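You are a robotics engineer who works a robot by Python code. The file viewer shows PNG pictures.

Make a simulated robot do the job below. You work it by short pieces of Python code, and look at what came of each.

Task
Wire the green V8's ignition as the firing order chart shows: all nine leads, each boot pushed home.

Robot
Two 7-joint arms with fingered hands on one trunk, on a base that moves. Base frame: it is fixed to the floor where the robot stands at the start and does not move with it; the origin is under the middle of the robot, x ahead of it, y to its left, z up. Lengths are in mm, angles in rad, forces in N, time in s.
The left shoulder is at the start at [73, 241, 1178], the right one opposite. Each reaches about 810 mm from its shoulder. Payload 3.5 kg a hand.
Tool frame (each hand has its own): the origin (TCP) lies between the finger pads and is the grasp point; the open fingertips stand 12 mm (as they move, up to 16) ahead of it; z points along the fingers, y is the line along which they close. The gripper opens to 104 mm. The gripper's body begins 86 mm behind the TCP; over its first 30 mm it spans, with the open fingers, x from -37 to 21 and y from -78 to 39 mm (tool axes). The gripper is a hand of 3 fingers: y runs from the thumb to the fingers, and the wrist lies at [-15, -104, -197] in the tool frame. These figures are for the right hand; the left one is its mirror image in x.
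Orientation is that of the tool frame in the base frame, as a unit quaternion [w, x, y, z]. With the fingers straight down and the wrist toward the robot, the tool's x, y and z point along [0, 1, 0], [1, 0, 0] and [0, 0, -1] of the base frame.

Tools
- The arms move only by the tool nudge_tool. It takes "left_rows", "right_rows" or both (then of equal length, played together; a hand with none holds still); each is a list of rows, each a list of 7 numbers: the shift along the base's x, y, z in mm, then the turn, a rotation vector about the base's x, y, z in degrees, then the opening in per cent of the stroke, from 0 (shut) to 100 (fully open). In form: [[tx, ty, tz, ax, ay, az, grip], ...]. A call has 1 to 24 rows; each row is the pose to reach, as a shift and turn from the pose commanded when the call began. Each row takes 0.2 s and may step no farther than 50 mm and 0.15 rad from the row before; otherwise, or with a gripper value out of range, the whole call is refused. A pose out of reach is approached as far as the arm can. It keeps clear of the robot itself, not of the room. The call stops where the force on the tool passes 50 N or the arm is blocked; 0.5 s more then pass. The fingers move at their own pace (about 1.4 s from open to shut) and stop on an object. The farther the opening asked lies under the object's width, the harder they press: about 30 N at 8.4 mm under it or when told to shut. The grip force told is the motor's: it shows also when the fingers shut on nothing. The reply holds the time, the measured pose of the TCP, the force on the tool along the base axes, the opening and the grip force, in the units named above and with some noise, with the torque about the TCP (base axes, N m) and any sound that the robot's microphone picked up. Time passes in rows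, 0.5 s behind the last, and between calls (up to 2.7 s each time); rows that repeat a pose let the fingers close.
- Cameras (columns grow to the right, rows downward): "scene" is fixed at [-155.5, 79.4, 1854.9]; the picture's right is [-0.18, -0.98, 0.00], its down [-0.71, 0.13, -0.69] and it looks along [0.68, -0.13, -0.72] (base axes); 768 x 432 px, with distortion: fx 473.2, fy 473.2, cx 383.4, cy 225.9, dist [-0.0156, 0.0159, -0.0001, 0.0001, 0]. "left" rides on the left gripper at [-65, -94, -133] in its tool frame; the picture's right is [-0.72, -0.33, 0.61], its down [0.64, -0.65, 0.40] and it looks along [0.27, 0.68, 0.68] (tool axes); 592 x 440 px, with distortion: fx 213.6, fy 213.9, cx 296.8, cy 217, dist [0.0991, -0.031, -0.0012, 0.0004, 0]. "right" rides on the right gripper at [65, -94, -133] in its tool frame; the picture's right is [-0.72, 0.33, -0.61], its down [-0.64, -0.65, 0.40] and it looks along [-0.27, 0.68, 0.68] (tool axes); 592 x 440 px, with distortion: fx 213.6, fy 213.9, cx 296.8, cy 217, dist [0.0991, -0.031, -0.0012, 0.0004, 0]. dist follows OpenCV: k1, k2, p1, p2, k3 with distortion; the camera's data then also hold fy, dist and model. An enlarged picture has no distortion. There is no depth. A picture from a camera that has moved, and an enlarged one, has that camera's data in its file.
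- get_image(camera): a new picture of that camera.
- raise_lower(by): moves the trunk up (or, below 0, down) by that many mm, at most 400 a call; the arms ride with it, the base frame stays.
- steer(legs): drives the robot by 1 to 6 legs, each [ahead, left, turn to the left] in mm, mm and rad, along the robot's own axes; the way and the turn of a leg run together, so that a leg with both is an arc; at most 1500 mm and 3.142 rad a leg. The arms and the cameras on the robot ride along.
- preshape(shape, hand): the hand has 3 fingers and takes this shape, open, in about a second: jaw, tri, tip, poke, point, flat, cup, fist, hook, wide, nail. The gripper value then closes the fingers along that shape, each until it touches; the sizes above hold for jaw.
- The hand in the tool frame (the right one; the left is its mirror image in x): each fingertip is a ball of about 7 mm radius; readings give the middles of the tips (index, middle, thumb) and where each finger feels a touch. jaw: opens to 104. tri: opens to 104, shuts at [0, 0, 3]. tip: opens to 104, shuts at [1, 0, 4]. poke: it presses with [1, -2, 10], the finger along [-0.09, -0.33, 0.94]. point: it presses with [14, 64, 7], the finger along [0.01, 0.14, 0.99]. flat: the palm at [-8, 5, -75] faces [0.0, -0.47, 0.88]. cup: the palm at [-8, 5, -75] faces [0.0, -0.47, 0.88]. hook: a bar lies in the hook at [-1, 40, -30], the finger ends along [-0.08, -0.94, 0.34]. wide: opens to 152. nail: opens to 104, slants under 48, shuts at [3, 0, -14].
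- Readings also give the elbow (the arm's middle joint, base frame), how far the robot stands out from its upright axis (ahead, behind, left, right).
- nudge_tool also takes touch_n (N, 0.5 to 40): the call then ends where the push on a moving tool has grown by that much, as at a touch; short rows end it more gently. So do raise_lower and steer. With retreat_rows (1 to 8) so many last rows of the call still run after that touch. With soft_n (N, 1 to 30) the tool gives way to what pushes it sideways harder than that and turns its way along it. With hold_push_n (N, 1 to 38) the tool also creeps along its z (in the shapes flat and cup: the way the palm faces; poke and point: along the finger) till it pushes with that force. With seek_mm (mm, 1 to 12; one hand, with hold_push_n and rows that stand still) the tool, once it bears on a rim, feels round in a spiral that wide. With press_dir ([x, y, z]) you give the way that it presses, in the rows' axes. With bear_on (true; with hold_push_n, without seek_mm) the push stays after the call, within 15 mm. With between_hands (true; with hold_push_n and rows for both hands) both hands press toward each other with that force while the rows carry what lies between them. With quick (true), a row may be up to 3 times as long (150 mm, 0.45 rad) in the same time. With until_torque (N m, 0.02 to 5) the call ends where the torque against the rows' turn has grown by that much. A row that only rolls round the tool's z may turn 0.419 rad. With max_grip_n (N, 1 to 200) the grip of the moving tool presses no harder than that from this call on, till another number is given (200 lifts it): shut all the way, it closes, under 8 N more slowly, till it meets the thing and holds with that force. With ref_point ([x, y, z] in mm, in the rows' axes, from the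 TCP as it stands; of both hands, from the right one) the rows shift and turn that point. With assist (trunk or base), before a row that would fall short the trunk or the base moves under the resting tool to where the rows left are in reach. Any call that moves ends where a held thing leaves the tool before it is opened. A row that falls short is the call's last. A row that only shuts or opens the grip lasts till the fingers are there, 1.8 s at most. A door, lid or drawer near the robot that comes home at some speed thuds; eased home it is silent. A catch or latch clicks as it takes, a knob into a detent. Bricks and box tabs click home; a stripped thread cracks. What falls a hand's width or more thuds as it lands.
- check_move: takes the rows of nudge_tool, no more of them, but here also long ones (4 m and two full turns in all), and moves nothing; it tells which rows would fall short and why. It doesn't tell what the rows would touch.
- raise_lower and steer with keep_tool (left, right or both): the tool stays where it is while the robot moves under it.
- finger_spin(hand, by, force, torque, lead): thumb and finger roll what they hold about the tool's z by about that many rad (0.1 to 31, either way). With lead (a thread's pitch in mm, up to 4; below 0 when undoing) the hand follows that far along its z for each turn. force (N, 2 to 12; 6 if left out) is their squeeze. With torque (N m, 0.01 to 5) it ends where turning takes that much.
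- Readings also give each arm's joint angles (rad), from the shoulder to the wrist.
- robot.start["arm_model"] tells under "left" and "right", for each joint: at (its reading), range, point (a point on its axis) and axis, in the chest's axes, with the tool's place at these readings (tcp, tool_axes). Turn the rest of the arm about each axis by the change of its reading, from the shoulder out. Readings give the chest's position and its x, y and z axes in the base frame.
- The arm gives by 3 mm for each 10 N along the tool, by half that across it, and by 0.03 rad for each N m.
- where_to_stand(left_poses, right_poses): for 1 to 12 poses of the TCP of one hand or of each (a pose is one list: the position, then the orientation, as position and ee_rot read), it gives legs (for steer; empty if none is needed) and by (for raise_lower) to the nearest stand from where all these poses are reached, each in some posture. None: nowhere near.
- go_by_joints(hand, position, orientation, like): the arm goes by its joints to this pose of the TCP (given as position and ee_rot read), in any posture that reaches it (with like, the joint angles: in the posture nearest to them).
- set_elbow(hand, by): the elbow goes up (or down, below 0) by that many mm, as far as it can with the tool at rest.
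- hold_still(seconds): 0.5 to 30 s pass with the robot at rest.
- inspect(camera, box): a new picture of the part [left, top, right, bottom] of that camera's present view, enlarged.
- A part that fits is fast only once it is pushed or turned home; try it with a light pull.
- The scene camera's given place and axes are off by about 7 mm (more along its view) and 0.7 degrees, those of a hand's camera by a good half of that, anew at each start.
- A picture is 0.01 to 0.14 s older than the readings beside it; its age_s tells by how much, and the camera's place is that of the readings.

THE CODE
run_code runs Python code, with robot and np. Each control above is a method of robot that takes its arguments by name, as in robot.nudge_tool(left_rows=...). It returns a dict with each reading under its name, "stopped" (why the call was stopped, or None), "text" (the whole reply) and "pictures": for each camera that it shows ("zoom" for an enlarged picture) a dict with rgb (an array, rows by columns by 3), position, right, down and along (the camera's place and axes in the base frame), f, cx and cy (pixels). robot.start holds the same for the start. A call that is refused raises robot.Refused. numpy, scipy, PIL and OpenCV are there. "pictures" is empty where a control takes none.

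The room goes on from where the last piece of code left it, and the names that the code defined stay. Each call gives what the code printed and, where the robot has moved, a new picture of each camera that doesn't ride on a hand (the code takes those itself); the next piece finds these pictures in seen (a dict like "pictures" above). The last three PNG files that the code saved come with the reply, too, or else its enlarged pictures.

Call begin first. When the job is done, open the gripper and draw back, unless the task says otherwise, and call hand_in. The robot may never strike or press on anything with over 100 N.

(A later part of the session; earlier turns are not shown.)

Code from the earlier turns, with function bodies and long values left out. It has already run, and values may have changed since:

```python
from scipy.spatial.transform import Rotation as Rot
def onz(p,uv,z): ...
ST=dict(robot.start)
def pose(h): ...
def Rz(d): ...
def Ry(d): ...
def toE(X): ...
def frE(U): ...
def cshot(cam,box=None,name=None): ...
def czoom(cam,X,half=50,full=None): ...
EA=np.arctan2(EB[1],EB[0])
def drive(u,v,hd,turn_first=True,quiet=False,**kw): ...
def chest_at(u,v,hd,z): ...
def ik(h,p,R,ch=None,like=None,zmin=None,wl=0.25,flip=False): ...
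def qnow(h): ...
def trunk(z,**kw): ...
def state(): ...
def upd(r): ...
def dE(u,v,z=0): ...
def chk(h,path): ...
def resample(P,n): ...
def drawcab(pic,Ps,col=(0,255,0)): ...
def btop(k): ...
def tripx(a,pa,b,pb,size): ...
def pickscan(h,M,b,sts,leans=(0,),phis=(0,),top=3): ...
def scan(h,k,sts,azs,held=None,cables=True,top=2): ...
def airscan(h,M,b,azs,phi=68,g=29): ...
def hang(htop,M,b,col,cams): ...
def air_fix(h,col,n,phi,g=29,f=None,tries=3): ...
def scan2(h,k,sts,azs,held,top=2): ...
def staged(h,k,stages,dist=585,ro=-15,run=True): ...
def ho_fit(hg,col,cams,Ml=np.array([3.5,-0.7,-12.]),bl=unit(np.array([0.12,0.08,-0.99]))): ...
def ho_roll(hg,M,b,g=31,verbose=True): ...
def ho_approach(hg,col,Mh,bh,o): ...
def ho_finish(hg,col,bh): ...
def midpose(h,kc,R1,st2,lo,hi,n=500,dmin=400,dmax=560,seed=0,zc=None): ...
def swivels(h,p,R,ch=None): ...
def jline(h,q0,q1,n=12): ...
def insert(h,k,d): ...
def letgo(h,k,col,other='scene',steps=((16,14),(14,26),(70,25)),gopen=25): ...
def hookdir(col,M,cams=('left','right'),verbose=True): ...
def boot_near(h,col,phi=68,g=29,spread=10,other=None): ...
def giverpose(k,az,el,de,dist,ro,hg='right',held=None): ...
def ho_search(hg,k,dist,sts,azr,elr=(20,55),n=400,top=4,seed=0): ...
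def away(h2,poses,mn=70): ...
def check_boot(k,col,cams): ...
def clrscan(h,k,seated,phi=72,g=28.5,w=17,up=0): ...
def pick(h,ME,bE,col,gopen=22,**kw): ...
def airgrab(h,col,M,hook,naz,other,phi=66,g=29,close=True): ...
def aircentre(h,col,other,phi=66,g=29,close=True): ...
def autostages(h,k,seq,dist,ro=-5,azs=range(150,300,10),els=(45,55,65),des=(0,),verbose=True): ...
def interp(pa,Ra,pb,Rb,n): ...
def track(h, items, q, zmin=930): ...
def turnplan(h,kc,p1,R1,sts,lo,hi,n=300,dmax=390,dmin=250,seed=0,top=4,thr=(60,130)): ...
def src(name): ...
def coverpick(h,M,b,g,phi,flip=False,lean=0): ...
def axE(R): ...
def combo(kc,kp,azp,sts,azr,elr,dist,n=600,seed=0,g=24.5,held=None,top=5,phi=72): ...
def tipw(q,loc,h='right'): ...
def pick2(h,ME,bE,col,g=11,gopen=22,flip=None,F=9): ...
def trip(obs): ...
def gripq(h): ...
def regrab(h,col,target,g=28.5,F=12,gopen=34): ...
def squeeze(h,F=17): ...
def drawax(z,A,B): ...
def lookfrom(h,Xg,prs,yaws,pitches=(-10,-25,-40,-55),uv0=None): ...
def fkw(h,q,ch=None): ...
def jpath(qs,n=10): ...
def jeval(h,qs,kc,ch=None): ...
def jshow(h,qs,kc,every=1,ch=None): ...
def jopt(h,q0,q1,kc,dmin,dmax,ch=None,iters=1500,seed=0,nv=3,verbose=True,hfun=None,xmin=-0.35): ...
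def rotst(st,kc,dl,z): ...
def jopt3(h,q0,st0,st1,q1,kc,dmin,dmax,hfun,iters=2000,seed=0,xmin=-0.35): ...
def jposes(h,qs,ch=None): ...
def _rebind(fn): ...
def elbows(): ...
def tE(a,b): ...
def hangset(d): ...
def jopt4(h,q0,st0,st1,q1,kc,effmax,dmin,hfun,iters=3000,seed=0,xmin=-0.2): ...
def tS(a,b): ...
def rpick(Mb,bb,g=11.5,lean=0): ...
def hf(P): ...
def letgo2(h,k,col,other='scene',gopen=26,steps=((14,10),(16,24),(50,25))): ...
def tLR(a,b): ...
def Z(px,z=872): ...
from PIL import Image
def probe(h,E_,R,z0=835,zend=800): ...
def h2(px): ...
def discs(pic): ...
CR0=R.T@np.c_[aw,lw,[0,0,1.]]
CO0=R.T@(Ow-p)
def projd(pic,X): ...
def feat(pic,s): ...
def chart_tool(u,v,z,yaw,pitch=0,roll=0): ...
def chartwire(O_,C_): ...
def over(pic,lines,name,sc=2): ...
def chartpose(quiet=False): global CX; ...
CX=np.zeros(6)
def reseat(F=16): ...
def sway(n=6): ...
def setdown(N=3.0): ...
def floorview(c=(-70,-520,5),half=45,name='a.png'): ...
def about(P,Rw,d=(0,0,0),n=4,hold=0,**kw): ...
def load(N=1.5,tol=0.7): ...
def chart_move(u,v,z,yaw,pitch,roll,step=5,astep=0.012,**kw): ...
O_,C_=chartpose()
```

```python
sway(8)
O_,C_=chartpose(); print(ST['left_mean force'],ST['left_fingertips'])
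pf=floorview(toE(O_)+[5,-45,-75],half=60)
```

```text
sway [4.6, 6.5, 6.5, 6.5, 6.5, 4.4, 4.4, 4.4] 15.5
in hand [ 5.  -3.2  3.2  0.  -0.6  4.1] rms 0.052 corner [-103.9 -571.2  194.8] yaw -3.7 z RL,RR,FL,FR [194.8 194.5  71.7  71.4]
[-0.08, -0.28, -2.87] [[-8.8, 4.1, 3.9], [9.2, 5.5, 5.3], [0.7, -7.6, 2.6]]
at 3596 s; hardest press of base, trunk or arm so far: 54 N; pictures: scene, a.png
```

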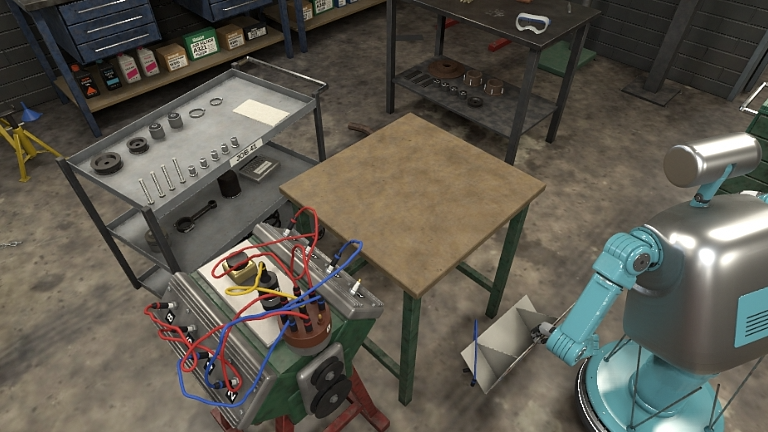

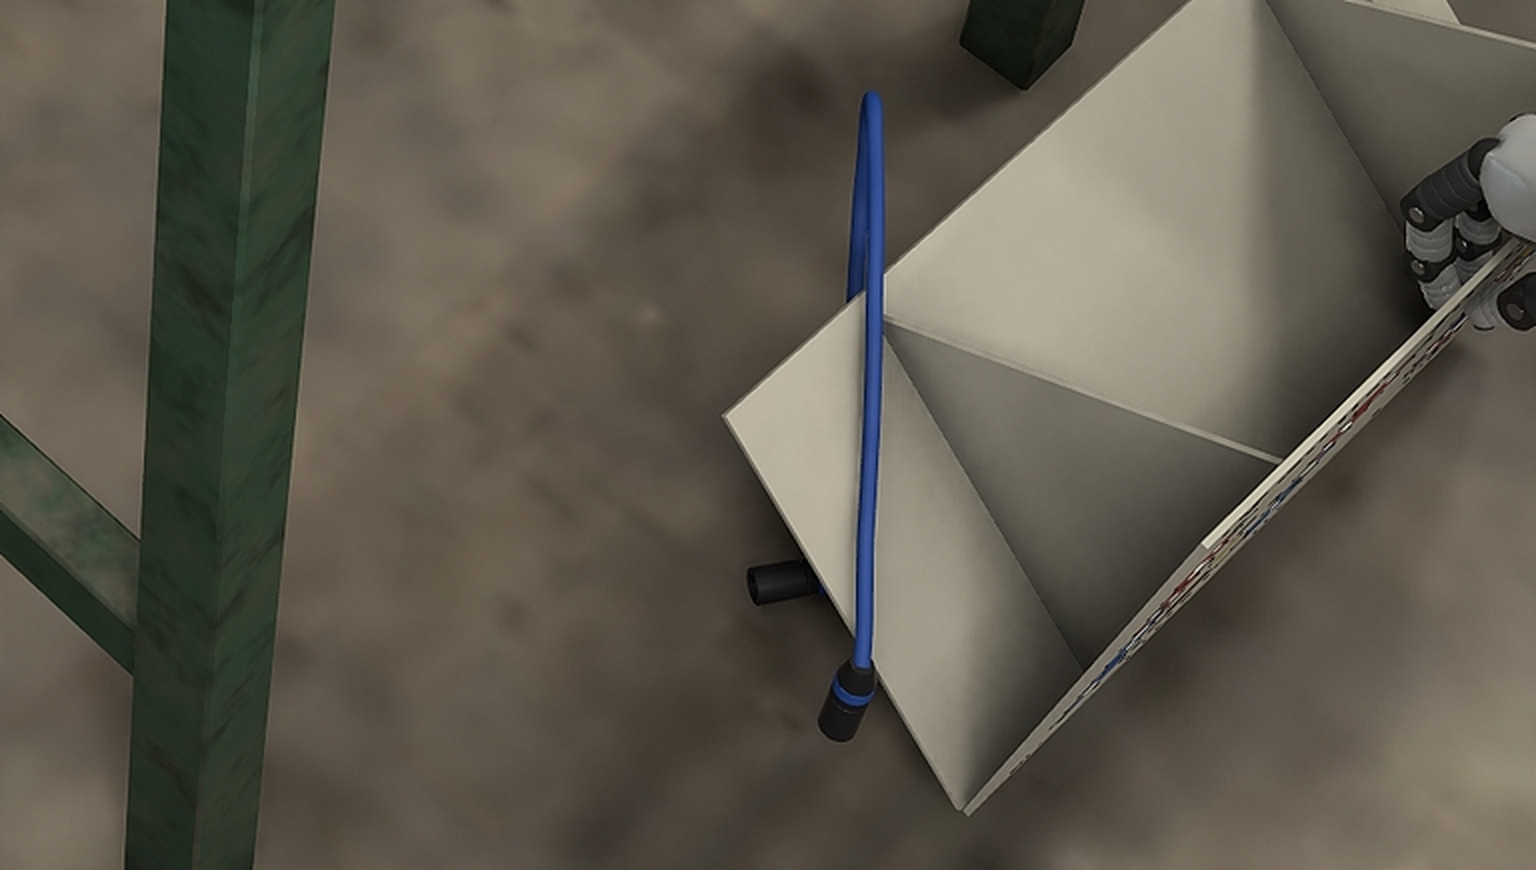

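```python
drive(-830,-900,-25,touch_n=20)
O_,C_=chartpose()
r=upd(robot.raise_lower(by=170,touch_n=20)); print(r['stopped'],ST['time_s'])
upd(robot.hold_still(seconds=1.0))
O_,C_=chartpose(); print(ST['left_mean force'],ST['left_fingertips']); state(); elbows()
pf=floorview(toE(O_)+[5,-45,-110],half=70)
```

```text
stance [-830.895 -901.071  -25.264] stop None t 3598.8 [('left_touch', [[-8.5, 0.3, 2.9], [8.2, -0.3, 4.0], [0.2, -3.5, 3.2]]), ('hardest press of base, trunk or arm so far', '54 N'), ('stops so far', '2, the hardest at 52 N')]
in hand [ 5.3 -3.3  1.8  0.3 -1.4  3.6] rms 0.057 corner [-238.5 -582.2  192. ] yaw -2.1 z RL,RR,FL,FR [192.  194.3  69.6  71.9]
None 3610.3
in hand [ 5.6 -3.7  1.3  0.2 -0.9  4.5] rms 0.057 corner [-240.7 -580.7  359.1] yaw -1.2 z RL,RR,FL,FR [359.1 365.  237.1 243. ]
[-0.15, 0.06, -2.96] [[-7.7, 4.7, 3.2], [8.3, 4.6, 3.5], [0.7, -6.8, 3.0]]
t 3612 stance [-831. -901.  -25.] chest z 1075.9
  L E [-431.9 -784.   462.9] F [-1.4, 0.0, -2.6] w 0.0 gf 15.0 q [-0.26  0.37 -0.51  1.58 -1.14 -0.84  1.81]
  R E [ -705.3 -1405.8   875.3] F [-0.4, 0.3, 0.2] w 24.7 gf 0.1 q [-0.48  0.61  1.19  2.43  1.63 -1.34 -0.42]
elbows [-694. -593.  809.] [-1050. -1278.   892.]
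at 3612 s; hardest press of base, trunk or arm so far: 54 N; pictures: scene, a.png
```

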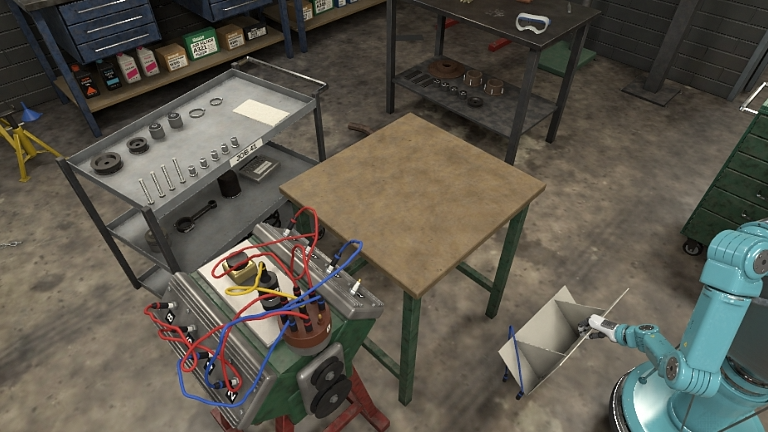

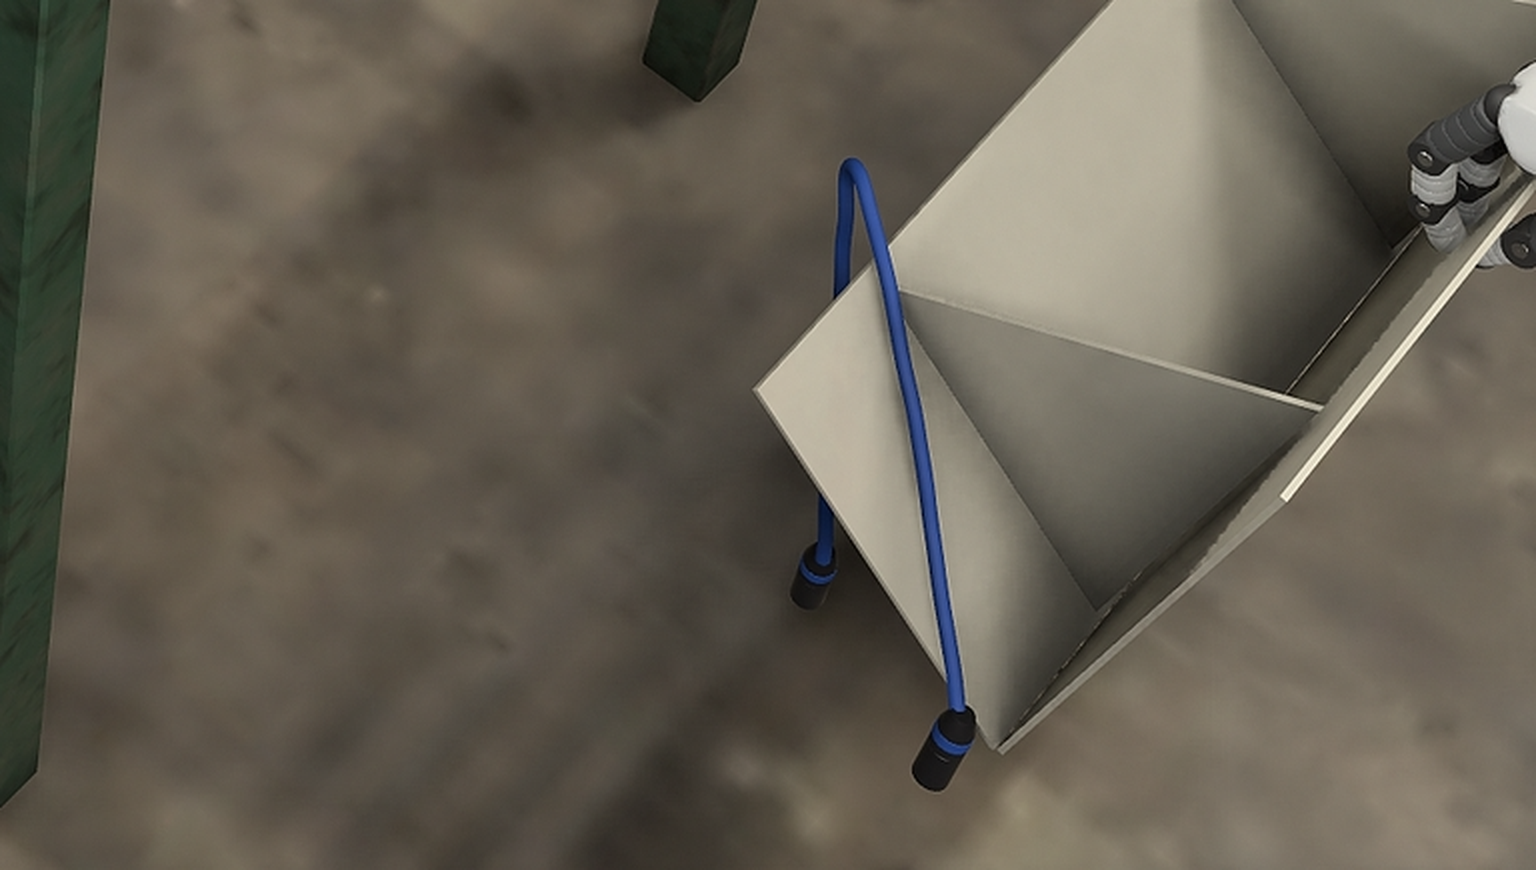

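```python
e=toE(O_); chart_move(e[0],e[1],e[2],-1,-32,1,astep=0.012)
O_,C_=chartpose()
pa=czoom('scene',O_+dE(-20,-45,-110),half=70)
r=upd(robot.raise_lower(by=200,touch_n=20)); print(r['stopped'],ST['time_s'])
O_,C_=chartpose(); print(ST['left_fingertips']); state(); elbows()
pb=czoom('scene',O_+dE(-20,-45,-110),half=78)
Image.fromarray(np.vstack([pa['rgb'],pb['rgb']])).save('a.png')
```

```text
in hand [ 5.4 -3.7  1.7  0.5 -0.2  4.6] rms 0.057 corner [-237.9 -583.4  359.2] yaw -1.3 z RL,RR,FL,FR [359.2 354.8 256.3 251.8]
None 3631.3
in hand [ 5.6 -5.1  3.2  0.4 -0.4  4.8] rms 0.053 corner [-231.8 -591.7  552.8] yaw -2.3 z RL,RR,FL,FR [552.8 557.5 450.7 455.4]
[[-8.5, 5.6, 3.6], [6.7, 5.4, 3.9], [1.3, -7.1, 1.0]]
t 3631 stance [-831. -901.  -25.] chest z 1275.3
  L E [-412.2 -793.2  679. ] F [-0.2, -0.8, -3.1] w 0.0 gf 15.3 q [-0.3   0.   -0.06  1.6  -0.73 -0.65  0.94]
  R E [ -706.1 -1405.8  1075.2] F [-0.3, 0.1, 0.1] w 24.7 gf 0.1 q [-0.43  0.75  0.94  2.32  1.46 -1.34 -0.32]
elbows [-763. -671.  983.] [-1061. -1304.  1088.]
at 3632 s; hardest press of base, trunk or arm so far: 54 N; pictures: scene, a.png
```

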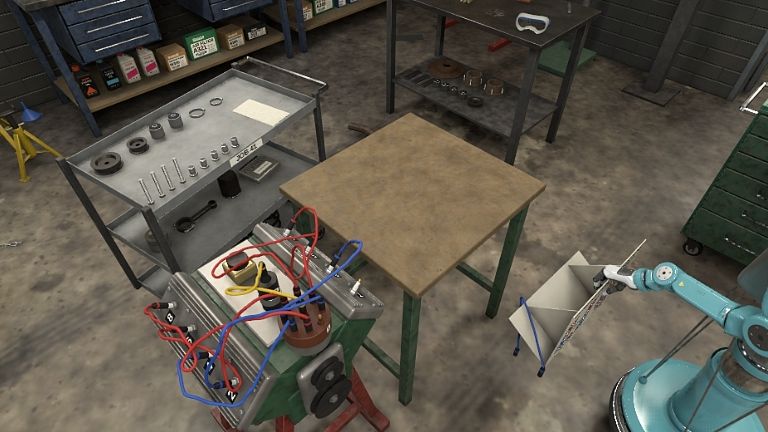

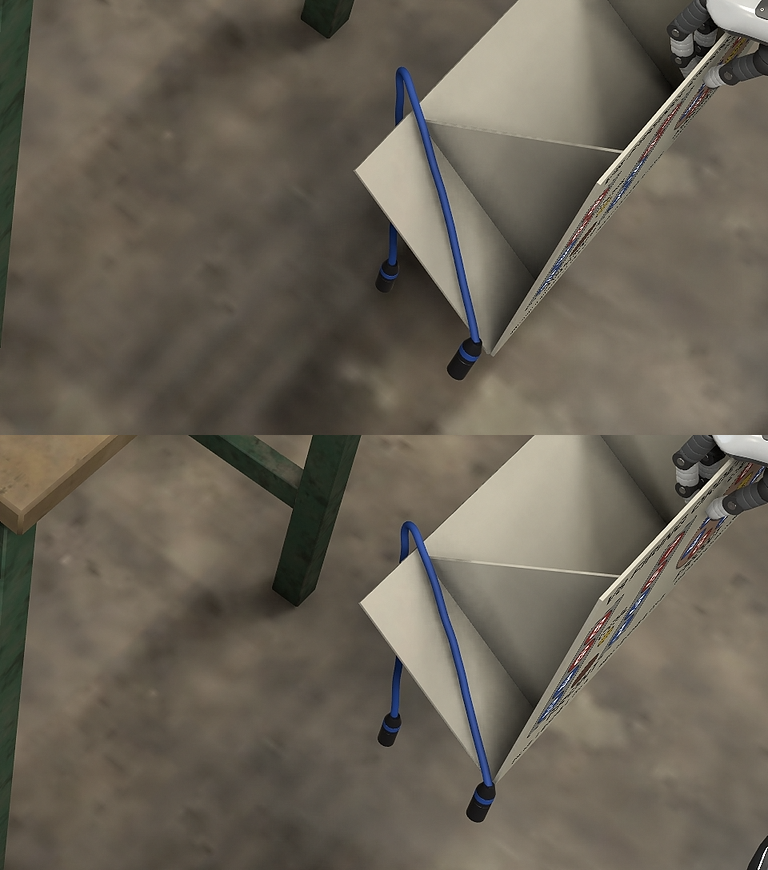

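```python
r=upd(robot.raise_lower(by=300)); print(r['stopped'],ST['time_s'])
O_,C_=chartpose(); e=toE(O_)
# check the way up
p,R=pose('left')
for dz,du in [(100,10),(200,40),(290,70)]:
    s=ik('left',p+dE(du,0,dz),R,like=qnow('left')); print(None if s is None else (s['q'].round(2),round(float(s['score']),2),toE(s['elbow']).round()))
chart_move(e[0]+70,e[1],1140,-3,-32,1,step=14)
O_,C_=chartpose(); print(ST['left_fingertips']); state(); elbows()
pb=czoom('scene',O_+dE(-20,-45,-110),half=100)
Image.fromarray(pb['rgb']).save('a.png')
```

```text
None 3639.6
in hand [ 6.  -5.5  1.  -0.4 -1.3  5.5] rms 0.059 corner [-241.1 -585.   850.8] yaw 0.3 z RL,RR,FL,FR [850.8 859.  749.5 757.8]
(array([-0.16,  0.59, -0.59,  1.96, -0.4 , -1.26,  1.3 ]), 0.34, array([-657., -546., 1315.]))
(array([-0.07,  0.64, -0.45,  2.21, -0.2 , -1.5 ,  1.09]), 0.23, array([-628., -543., 1324.]))
(array([ 0.36,  0.94, -0.69,  2.33,  0.18, -1.72,  1.29]), 0.05, array([-527., -521., 1402.]))
in hand [ 6.6 -6.4  4.1 -0.1  0.2  5.6] rms 0.063 corner [-163.  -597.8 1134.9] yaw -5.7 z RL,RR,FL,FR [1134.9 1134.4 1035.6 1035.1]
[[-8.3, 4.3, 4.7], [7.9, 5.0, 4.0], [1.2, -8.4, 3.7]]
t 3646 stance [-831. -901.  -25.] chest z 1577.0
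  L E [-352.4 -791.1 1262.1] F [-0.2, 0.6, -2.2] w 0.0 gf 15.0 q [ 0.02  0.4  -0.18  2.34 -0.16 -1.7   0.63]
  R E [ -705.2 -1405.3  1375.3] F [-1.2, -0.7, 0.1] w 24.7 gf 0.0 q [-0.39  0.8   0.82  2.26  1.41 -1.33 -0.3 ]
elbows [-631. -606. 1295.] [-1066. -1311.  1389.]
at 3647 s; hardest press of base, trunk or arm so far: 54 N; pictures: scene, a.png
```

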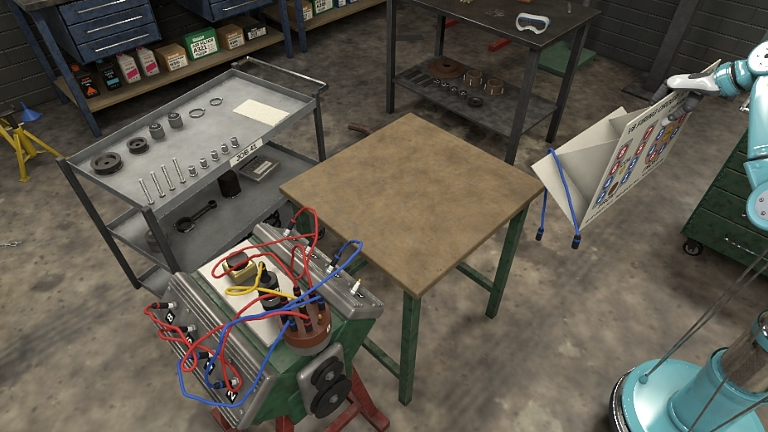

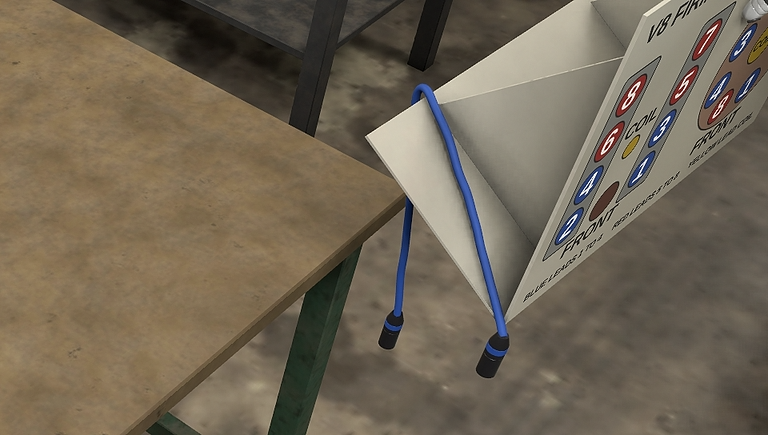

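```python
drive(-520,-820,-25,touch_n=20)
upd(robot.hold_still(seconds=1.5))
O_,C_=chartpose(); print(ST['left_fingertips']); state(); elbows()
pb=czoom('scene',O_+dE(-20,-45,-150),half=100)
Image.fromarray(pb['rgb']).save('a.png')
```

```text
stance [-516.567 -823.671  -25.837] stop None t 3656.4 [('left_touch', [[-6.8, -0.9, 3.0], [11.2, 1.0, 3.9], [2.0, -2.6, 2.7]]), ('hardest press of base, trunk or arm so far', '54 N'), ('stops so far', '2, the hardest at 52 N')]
in hand [ 7.3 -6.   4.4  1.2 -1.9  5.8] rms 0.066 corner [ 152.1 -524.4 1133.5] yaw -6.6 z RL,RR,FL,FR [1133.5 1131.  1035.9 1033.4]
[[-6.8, 3.0, 4.2], [11.0, 4.8, 3.4], [2.3, -8.0, 2.6]]
t 3658 stance [-517. -824.  -26.] chest z 1576.2
  L E [ -36.5 -717.4 1261.8] F [-0.2, -0.1, -2.5] w 0.0 gf 14.6 q [ 0.01  0.4  -0.18  2.34 -0.16 -1.7   0.63]
  R E [ -396.8 -1329.4  1374.7] F [0.5, -0.8, 0.3] w 24.7 gf 0.2 q [-0.39  0.79  0.82  2.26  1.41 -1.33 -0.3 ]
elbows [-315. -529. 1295.] [ -758. -1232.  1386.]
at 3658 s; hardest press of base, trunk or arm so far: 54 N; pictures: scene, a.png
```

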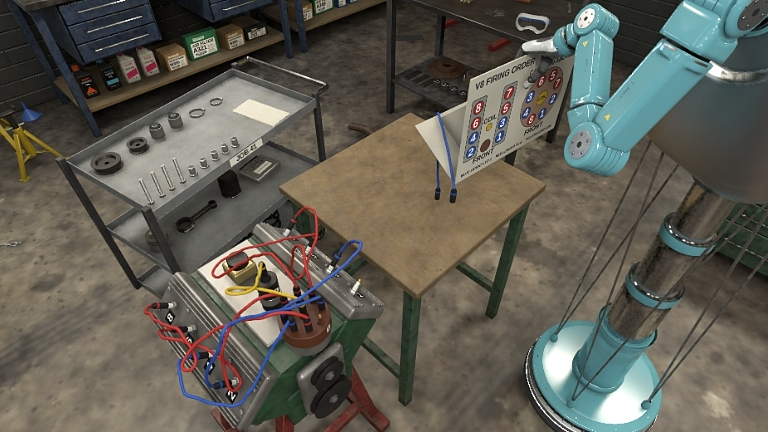

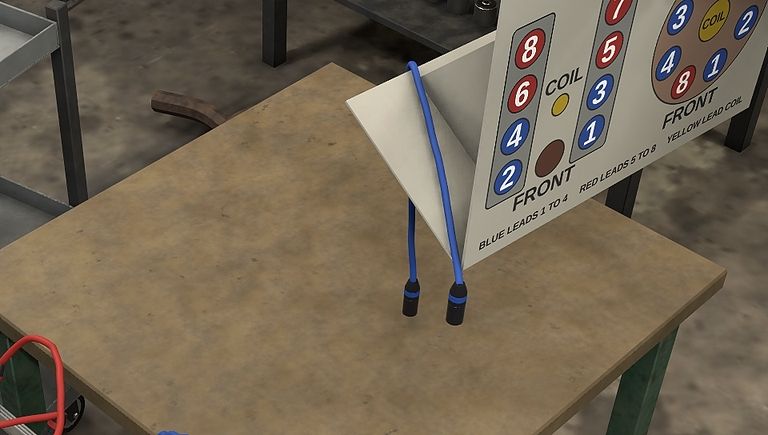

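```python
def chart_hand(u,v,z,yaw,pitch,roll):
    C1=Rz(yaw+np.degrees(EA))@Ry(pitch)@Rot.from_euler('x',roll,degrees=True).as_matrix(); O1=frE([u,v,z])
    Q=Rot.from_rotvec(np.radians(CX[:3])).as_matrix(); R=C1@(Q@CR0).T; return O1-R@(Q@CO0+CX[3:]),R
WPS=[(152,-524,1133,-6,-31,0),(175,-690,1110,-45,-31,0),(175,-640,980,-45,-31,0),(175,-560,900,-45,-20,0),(175,-550,815,-45,-4,0),(80,-640,815,-45,-4,0)]
for st,cz in [((-517,-824,-26),1450),((-600,-800,-26),1450),((-600,-800,-26),1400),((-560,-760,-35),1420)]:
    ch=chest_at(*st,cz); q=qnow('left'); print(st,cz)
    for w in WPS:
        s=ik('left',*chart_hand(*w),ch=ch,like=q)
        if s is None: print('  None'); continue
        q=s['q']; print('  ',q.round(2),round(float(s['score']),2),toE(s['elbow']).round())
```

```text
(-517, -824, -26) 1450
   [ 1.1   1.14 -1.09  2.47  0.67 -1.86  1.47] -0.15 [-154. -440. 1394.]
  None
   [ 0.    1.59 -0.78  2.43 -0.01 -0.73  1.35] -0.14 [-243. -354. 1436.]
   [-0.48  1.6  -0.32  2.2   0.3  -0.57  1.08] 0.25 [-239. -356. 1438.]
   [ 0.21  1.12 -0.68  1.87  0.77 -1.05  0.35] 0.25 [-230. -403. 1310.]
   [ 0.22  0.92 -0.84  2.13  0.46 -1.34  0.66] 0.36 [-237. -440. 1260.]
(-600, -800, -26) 1450
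   [ 1.21  1.04 -1.17  2.13  0.66 -1.68  1.32] 0.01 [-218. -444. 1399.]
   [ 0.67  1.29 -0.7   2.31  0.83 -1.14  0.72] 0.12 [-279. -372. 1384.]
   [ 0.22  1.36 -0.71  2.16  0.45 -0.71  0.85] 0.31 [-314. -349. 1374.]
   [ 0.36  1.36 -0.88  1.92  0.77 -0.65  0.52] 0.34 [-307. -353. 1377.]
   [ 0.57  0.97 -0.89  1.51  0.91 -1.04  0.16] 0.34 [-267. -432. 1301.]
   [ 0.41  0.8  -0.8   1.83  0.59 -1.31  0.45] 0.36 [-292. -459. 1251.]
(-600, -800, -26) 1400
   [ 1.85  1.08 -1.73  2.14  0.92 -1.57  1.45] -0.09 [-215. -440. 1439.]
   [ 1.27  1.38 -1.16  2.33  1.01 -1.14  0.76] 0.08 [-270. -369. 1385.]
   [ 0.83  1.5  -1.23  2.26  0.56 -0.73  0.91] 0.2 [-304. -344. 1374.]
   [ 0.39  1.46 -0.81  2.03  0.88 -0.72  0.51] 0.31 [-308. -344. 1358.]
   [ 0.73  1.09 -1.02  1.65  1.   -1.09  0.24] 0.34 [-255. -416. 1289.]
   [ 0.54  0.9  -0.87  1.97  0.7  -1.39  0.54] 0.36 [-267. -447. 1232.]
(-560, -760, -35) 1420
   [-0.85  2.08  0.84  2.35  0.99 -1.54  1.82] -0.22 [-148. -447. 1515.]
  None
   [-0.82  1.43  0.26  2.46  0.26 -0.9   1.14] -0.06 [-240. -325. 1375.]
   [-0.8   1.27  0.29  2.25  0.6  -0.85  0.67] 0.21 [-270. -314. 1344.]
   [-0.02  0.71 -0.02  1.89  0.59 -1.46  0.06] 0.26 [-273. -426. 1191.]
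   [ 0.12  0.76 -0.51  2.12  0.46 -1.54  0.55] 0.32 [-249. -443. 1196.]
at 3658 s; hardest press of base, trunk or arm so far: 54 N; pictures: none, as the robot has not moved
```

```python
drive(-640,-800,-22,keep_tool='left')
trunk(1455,keep_tool='left')
O_,C_=chartpose(); print(qnow('left'))
chart_move(175,-690,1112,-42,-31,0,step=10,astep=0.025)
upd(robot.hold_still(seconds=1.5))
O_,C_=chartpose(); print(ST['left_fingertips'],qnow('left')); elbows()
pb=czoom('scene',O_+dE(-20,-25,-170),half=100)
Image.fromarray(pb['rgb']).save('a.png')
```

```text
stance [-641.25  -799.868  -22.17 ] stop None t 3662.4 [('left_touch', [[-7.2, -0.8, 2.8], [11.3, -0.1, 3.8], [2.0, -3.3, 2.7]]), ('hardest press of base, trunk or arm so far', '54 N'), ('stops so far', '2, the hardest at 52 N')]
  * left_touch [[-7.3, -0.4, 3.1], [11.3, 0.9, 4.3], [1.8, -3.0, 3.3]]
  * hardest press of base, trunk or arm so far 54 N
  * stops so far 2, the hardest at 52 N
in hand [ 7.1 -6.8  4.8  1.2 -2.   6.5] rms 0.065 corner [ 152.5 -526.1 1132.1] yaw -6.4 z RL,RR,FL,FR [1132.1 1135.1 1033.9 1036.9]
[ 0.668  0.316 -0.209  1.906 -0.021 -1.831  0.424]
in hand [ 7.  -7.4  4.8  1.4 -1.6  6.2] rms 0.075 corner [ 173.5 -693.5 1110.7] yaw -42.1 z RL,RR,FL,FR [1110.7 1114.2 1012.  1015.6]
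[[-6.8, 3.0, 4.2], [10.9, 6.0, 4.4], [1.7, -7.7, 3.9]] [ 0.473  0.426 -0.091  2.098  0.48  -1.665  0.038]
elbows [-345. -528. 1223.] [ -851. -1220.  1268.]
at 3675 s; hardest press of base, trunk or arm so far: 54 N; pictures: scene, a.png
```

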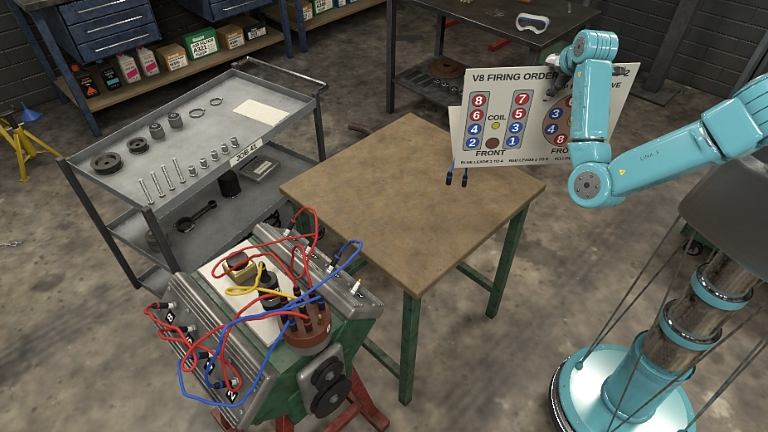

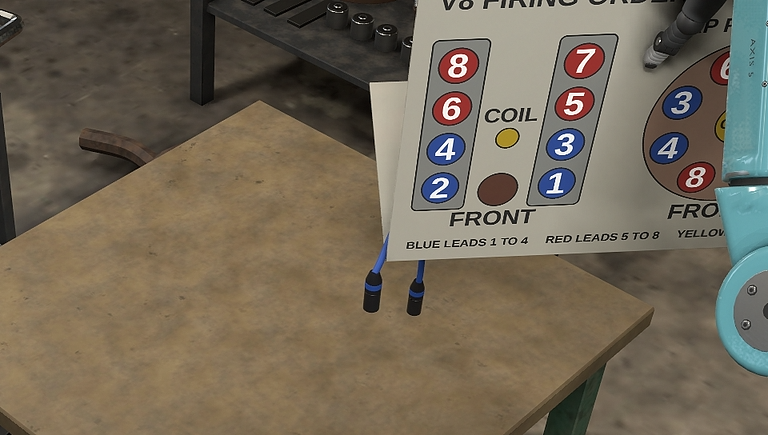

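```python
chart_move(210,-700,1060,-42,-31,0,step=10)
chart_move(215,-600,985,-42,-31,0,step=10)
O_,C_=chartpose()
pb=czoom('scene',frE([130,-620,850]),half=100); 
chart_move(185,-630,890,-42,-18,0,step=8)
O_,C_=chartpose(); print(ST['left_fingertips'],qnow('left')); elbows()
pc=czoom('scene',frE([130,-620,850]),half=100)
Image.fromarray(np.vstack([pb['rgb'],pc['rgb']])).save('a.png')
```

```text
in hand [ 6.5 -7.8  4.8  1.4 -0.6  6.3] rms 0.061 corner [ 214.7 -599.3  983.4] yaw -41.7 z RL,RR,FL,FR [983.4 985.8 884.1 886.5]
in hand [ 5.9 -8.   4.5  1.3 -1.1  6.1] rms 0.052 corner [ 186.5 -630.5  894.5] yaw -41.6 z RL,RR,FL,FR [894.5 893.7 832.2 831.3]
[[-7.6, 4.7, 3.3], [10.9, 6.0, 4.4], [2.6, -6.4, 3.4]] [ 0.356  0.415 -0.168  1.602  0.403 -1.299 -0.15 ]
elbows [-372. -523. 1205.] [ -850. -1219.  1265.]
at 3687 s; hardest press of base, trunk or arm so far: 54 N; pictures: scene, a.png
```

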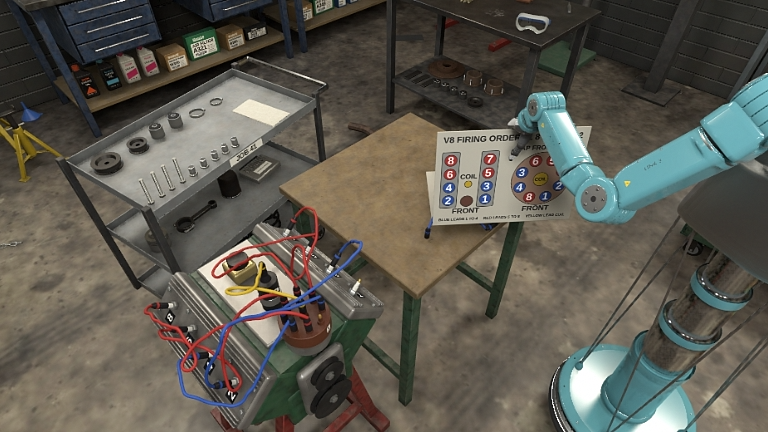

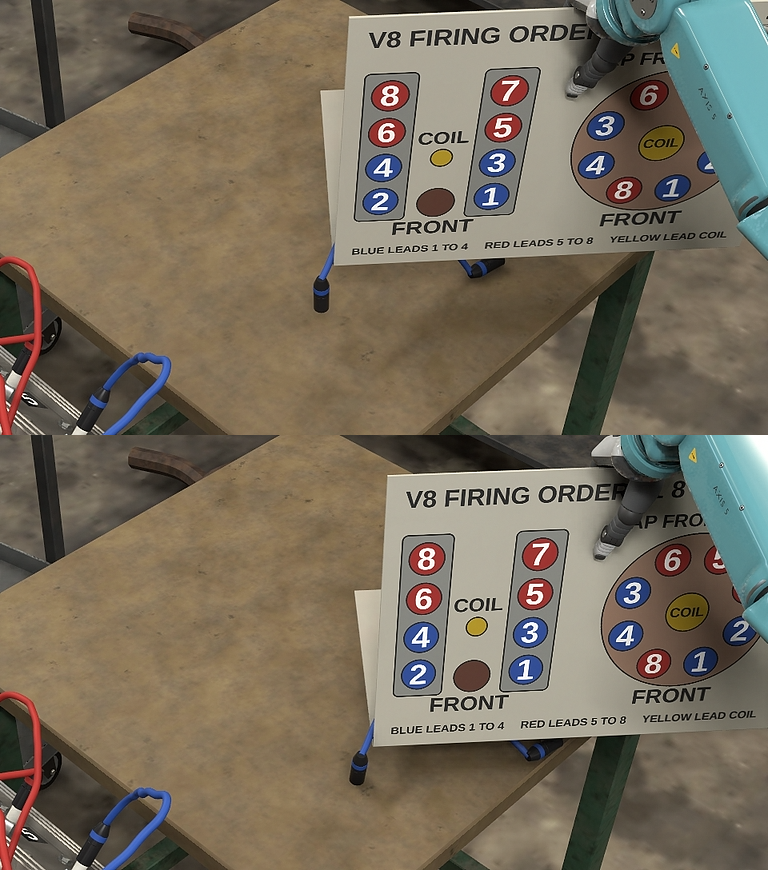

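```python
print('B',toE(onz(pc,(540,315),808)).round(),toE(onz(pc,(513,306),806)).round(),'A',toE(onz(pc,(358,345),805)).round())
print('B before',toE(onz(pb,(485,268),808)).round())
state()
pr=cshot('right'); Image.fromarray(pr['rgb']).resize((1184,880),Image.LANCZOS).save('a.png')
pl=cshot('left'); Image.fromarray(pl['rgb']).resize((1184,880),Image.LANCZOS).save('b.png')
```

```text
B [ -63. -655.  808.] [ -33. -648.  806.] A [  47. -487.  805.]
B before [  24. -672.  808.]
t 3686 stance [-641. -800.  -22.] chest z 1454.0
  L E [ -57.2 -698.5 1054.6] F [-0.1, 1.3, -2.1] w 0.0 gf 14.9 q [ 0.36  0.42 -0.17  1.6   0.4  -1.3  -0.15]
  R E [ -487.9 -1294.3  1255. ] F [0.1, -0.4, 0.5] w 24.7 gf 0.2 q [-0.39  0.78  0.84  2.27  1.41 -1.34 -0.31]
at 3687 s; hardest press of base, trunk or arm so far: 54 N; pictures: a.png, b.png
```

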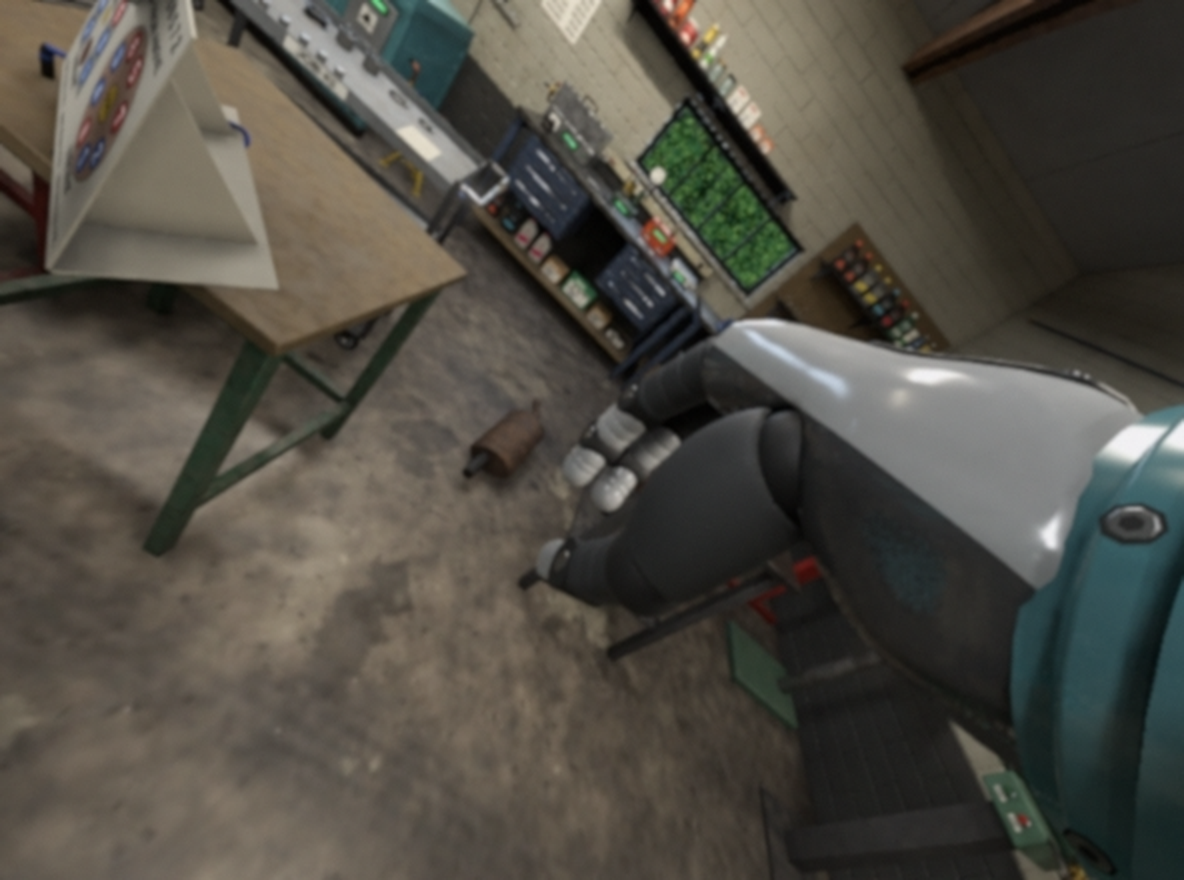

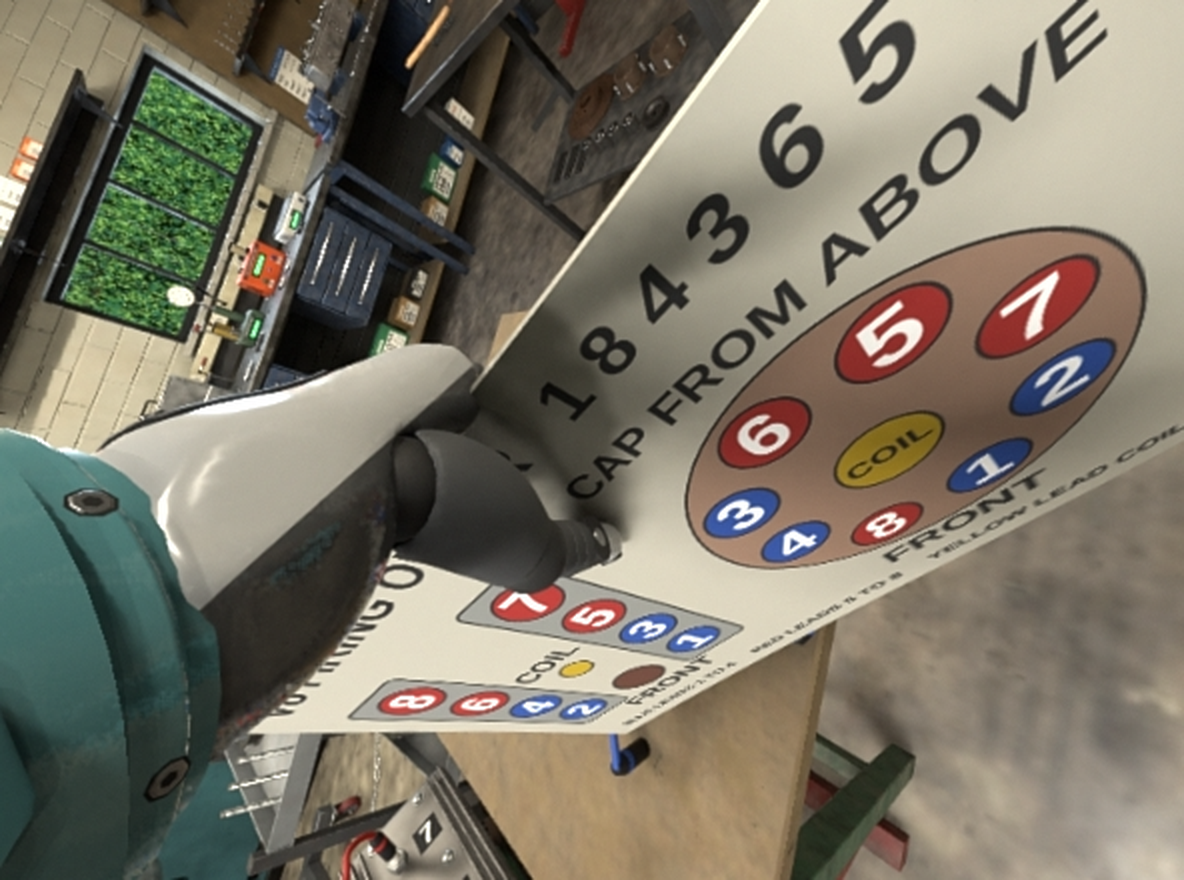

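```python
chart_move(215,-650,900,-42,-18,0,step=8)
drive(-530,-800,-22,touch_n=20)
O_,C_=chartpose(); print(ST['left_fingertips'],qnow('left')); elbows()
pc=czoom('scene',frE([160,-620,850]),half=100); over(pc,[],'a.png')
pl=cshot('left'); Image.fromarray(pl['rgb']).resize((1184,880),Image.LANCZOS).save('b.png')
```

```text
stance [-530.358 -797.559  -21.712] stop None t 3691.1 [('left_touch', [[-7.7, 0.4, 3.5], [9.0, 2.5, 4.3], [0.8, -1.8, 2.3]]), ('hardest press of base, trunk or arm so far', '54 N'), ('stops so far', '2, the hardest at 52 N')]
in hand [ 5.7 -9.6  6.6 -0.7 -0.9  6.1] rms 0.063 corner [ 322.4 -664.4  891. ] yaw -43.3 z RL,RR,FL,FR [891.  906.7 832.3 848. ]
[[-8.3, 4.9, 4.5], [8.5, 6.2, 5.2], [1.3, -6.7, 3.2]] [ 0.506  0.374 -0.211  1.426  0.4   -1.295 -0.185]
elbows [-233. -547. 1222.] [ -740. -1221.  1264.]
at 3691 s; hardest press of base, trunk or arm so far: 54 N; pictures: scene, a.png, b.png
```

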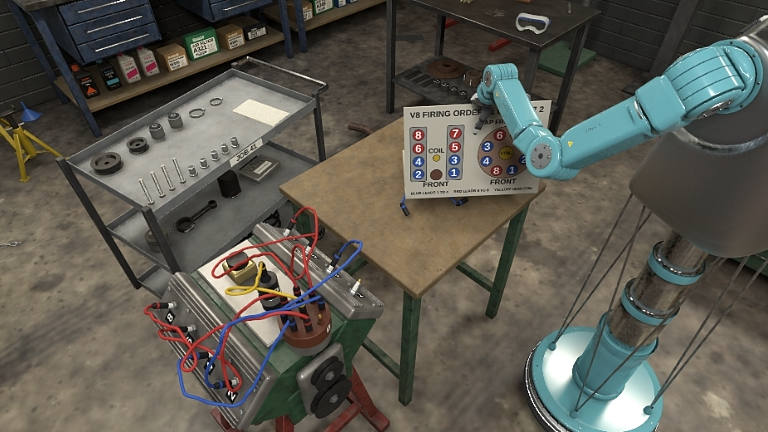

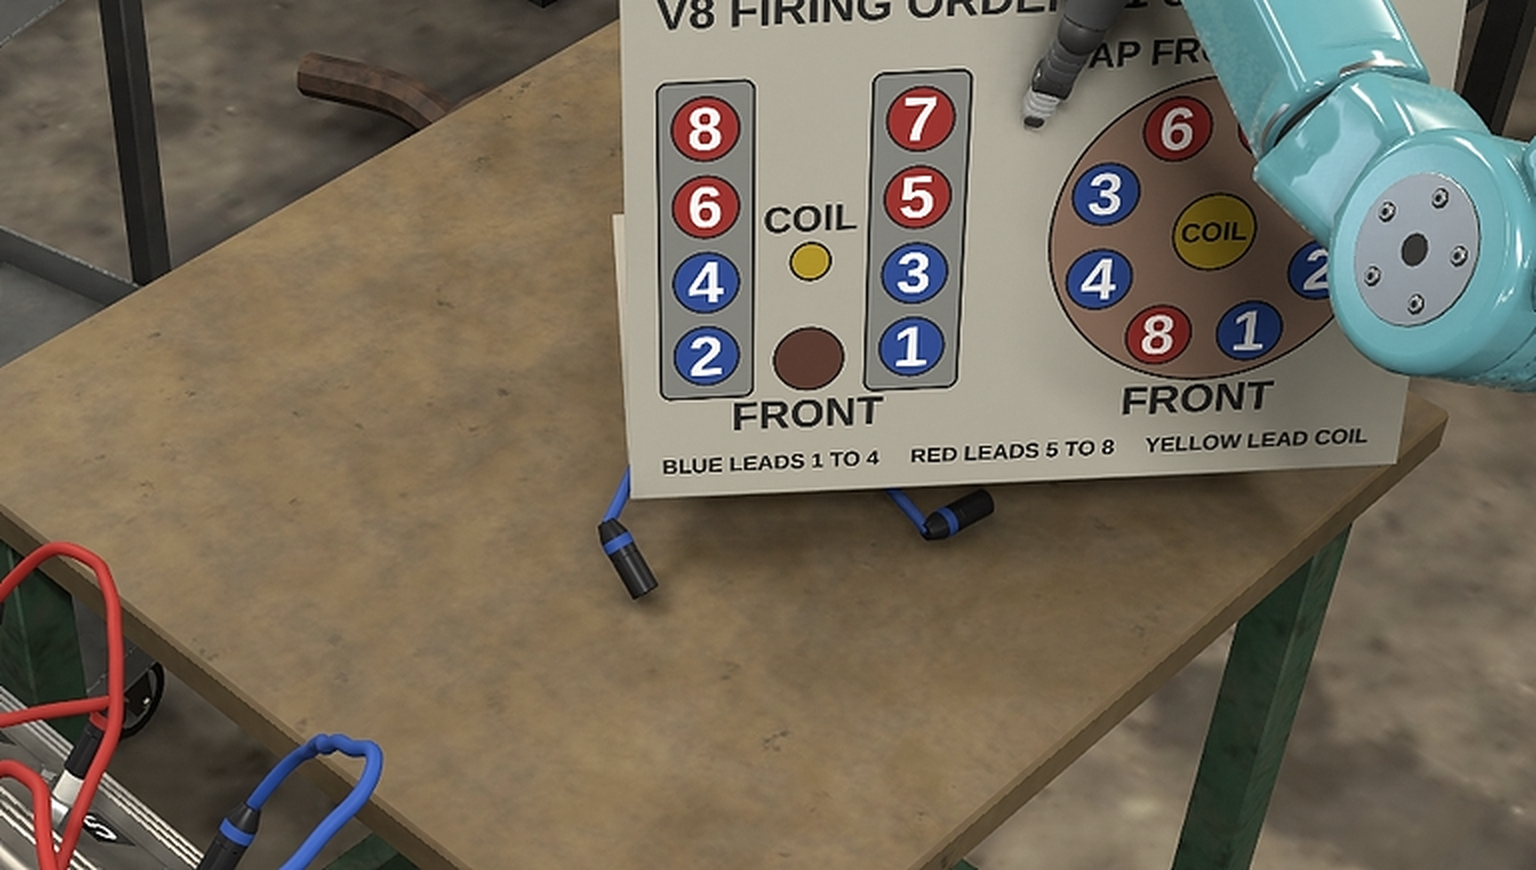

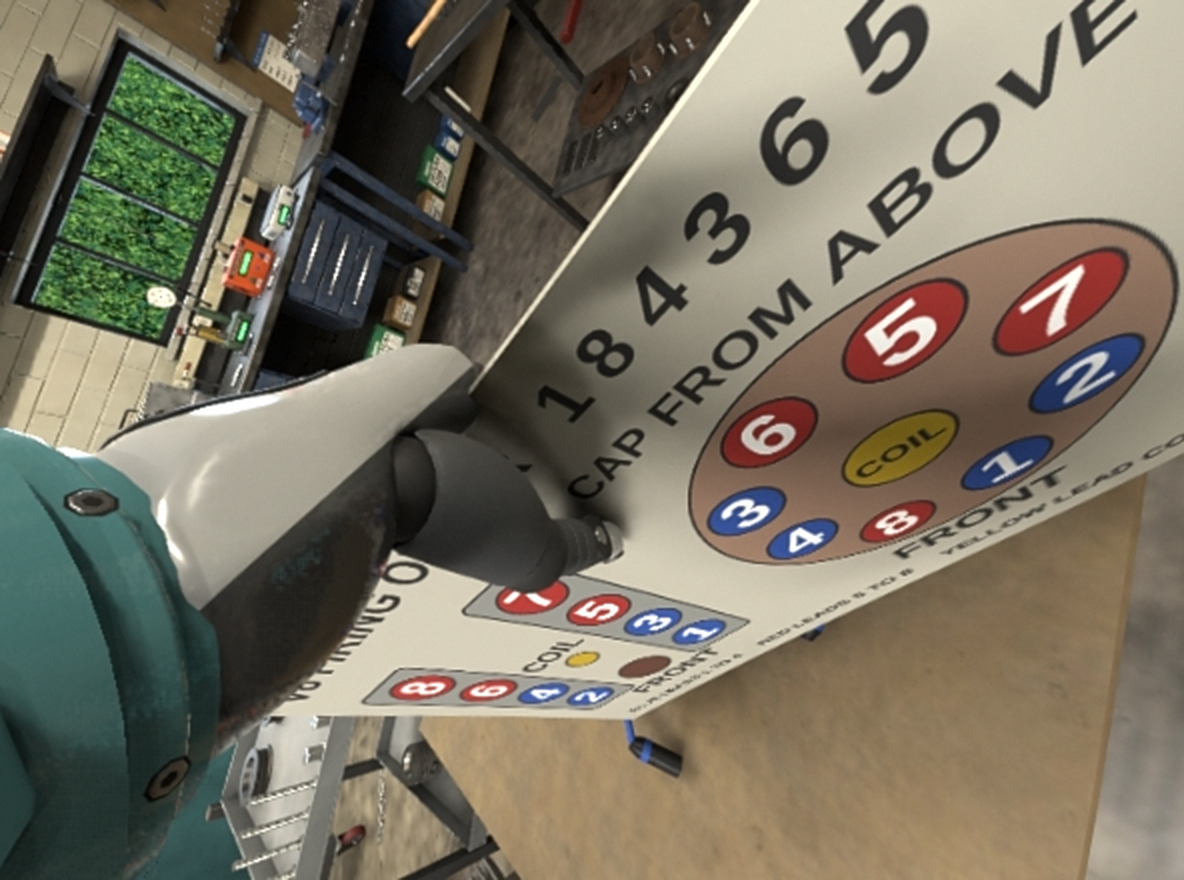

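```python
chart_move(340,-680,828,-43,-3,-7,step=6)
O_,C_=chartpose()
chart_move(275,-735,824,-43,-2,-7,step=10)
O_,C_=chartpose(); print(ST['left_fingertips'],qnow('left'),ST['left_mean force']); elbows()
pc=czoom('scene',frE([160,-620,850]),half=100); over(pc,[],'a.png')
```

```text
in hand [ 2.2 -8.7  0.4  0.1 -0.1  5.5] rms 0.036 corner [ 346.  -657.6  851.7] yaw -37.6 z RL,RR,FL,FR [851.7 875.1 824.8 848.2]
in hand [-0.2 -6.8 -0.1  0.1 -0.9  6.7] rms 0.038 corner [ 288.  -739.3  833.4] yaw -43.8 z RL,RR,FL,FR [833.4 872.7 818.2 857.5]
[[-8.3, 5.0, 3.6], [11.2, 4.9, 3.1], [2.2, -7.2, 1.9]] [ 1.117  0.047 -0.37   0.304  0.429 -1.203 -0.394] [0.25, 0.11, -3.32]
elbows [-154. -688. 1343.] [ -741. -1221.  1266.]
at 3700 s; hardest press of base, trunk or arm so far: 54 N; pictures: scene, a.png
```

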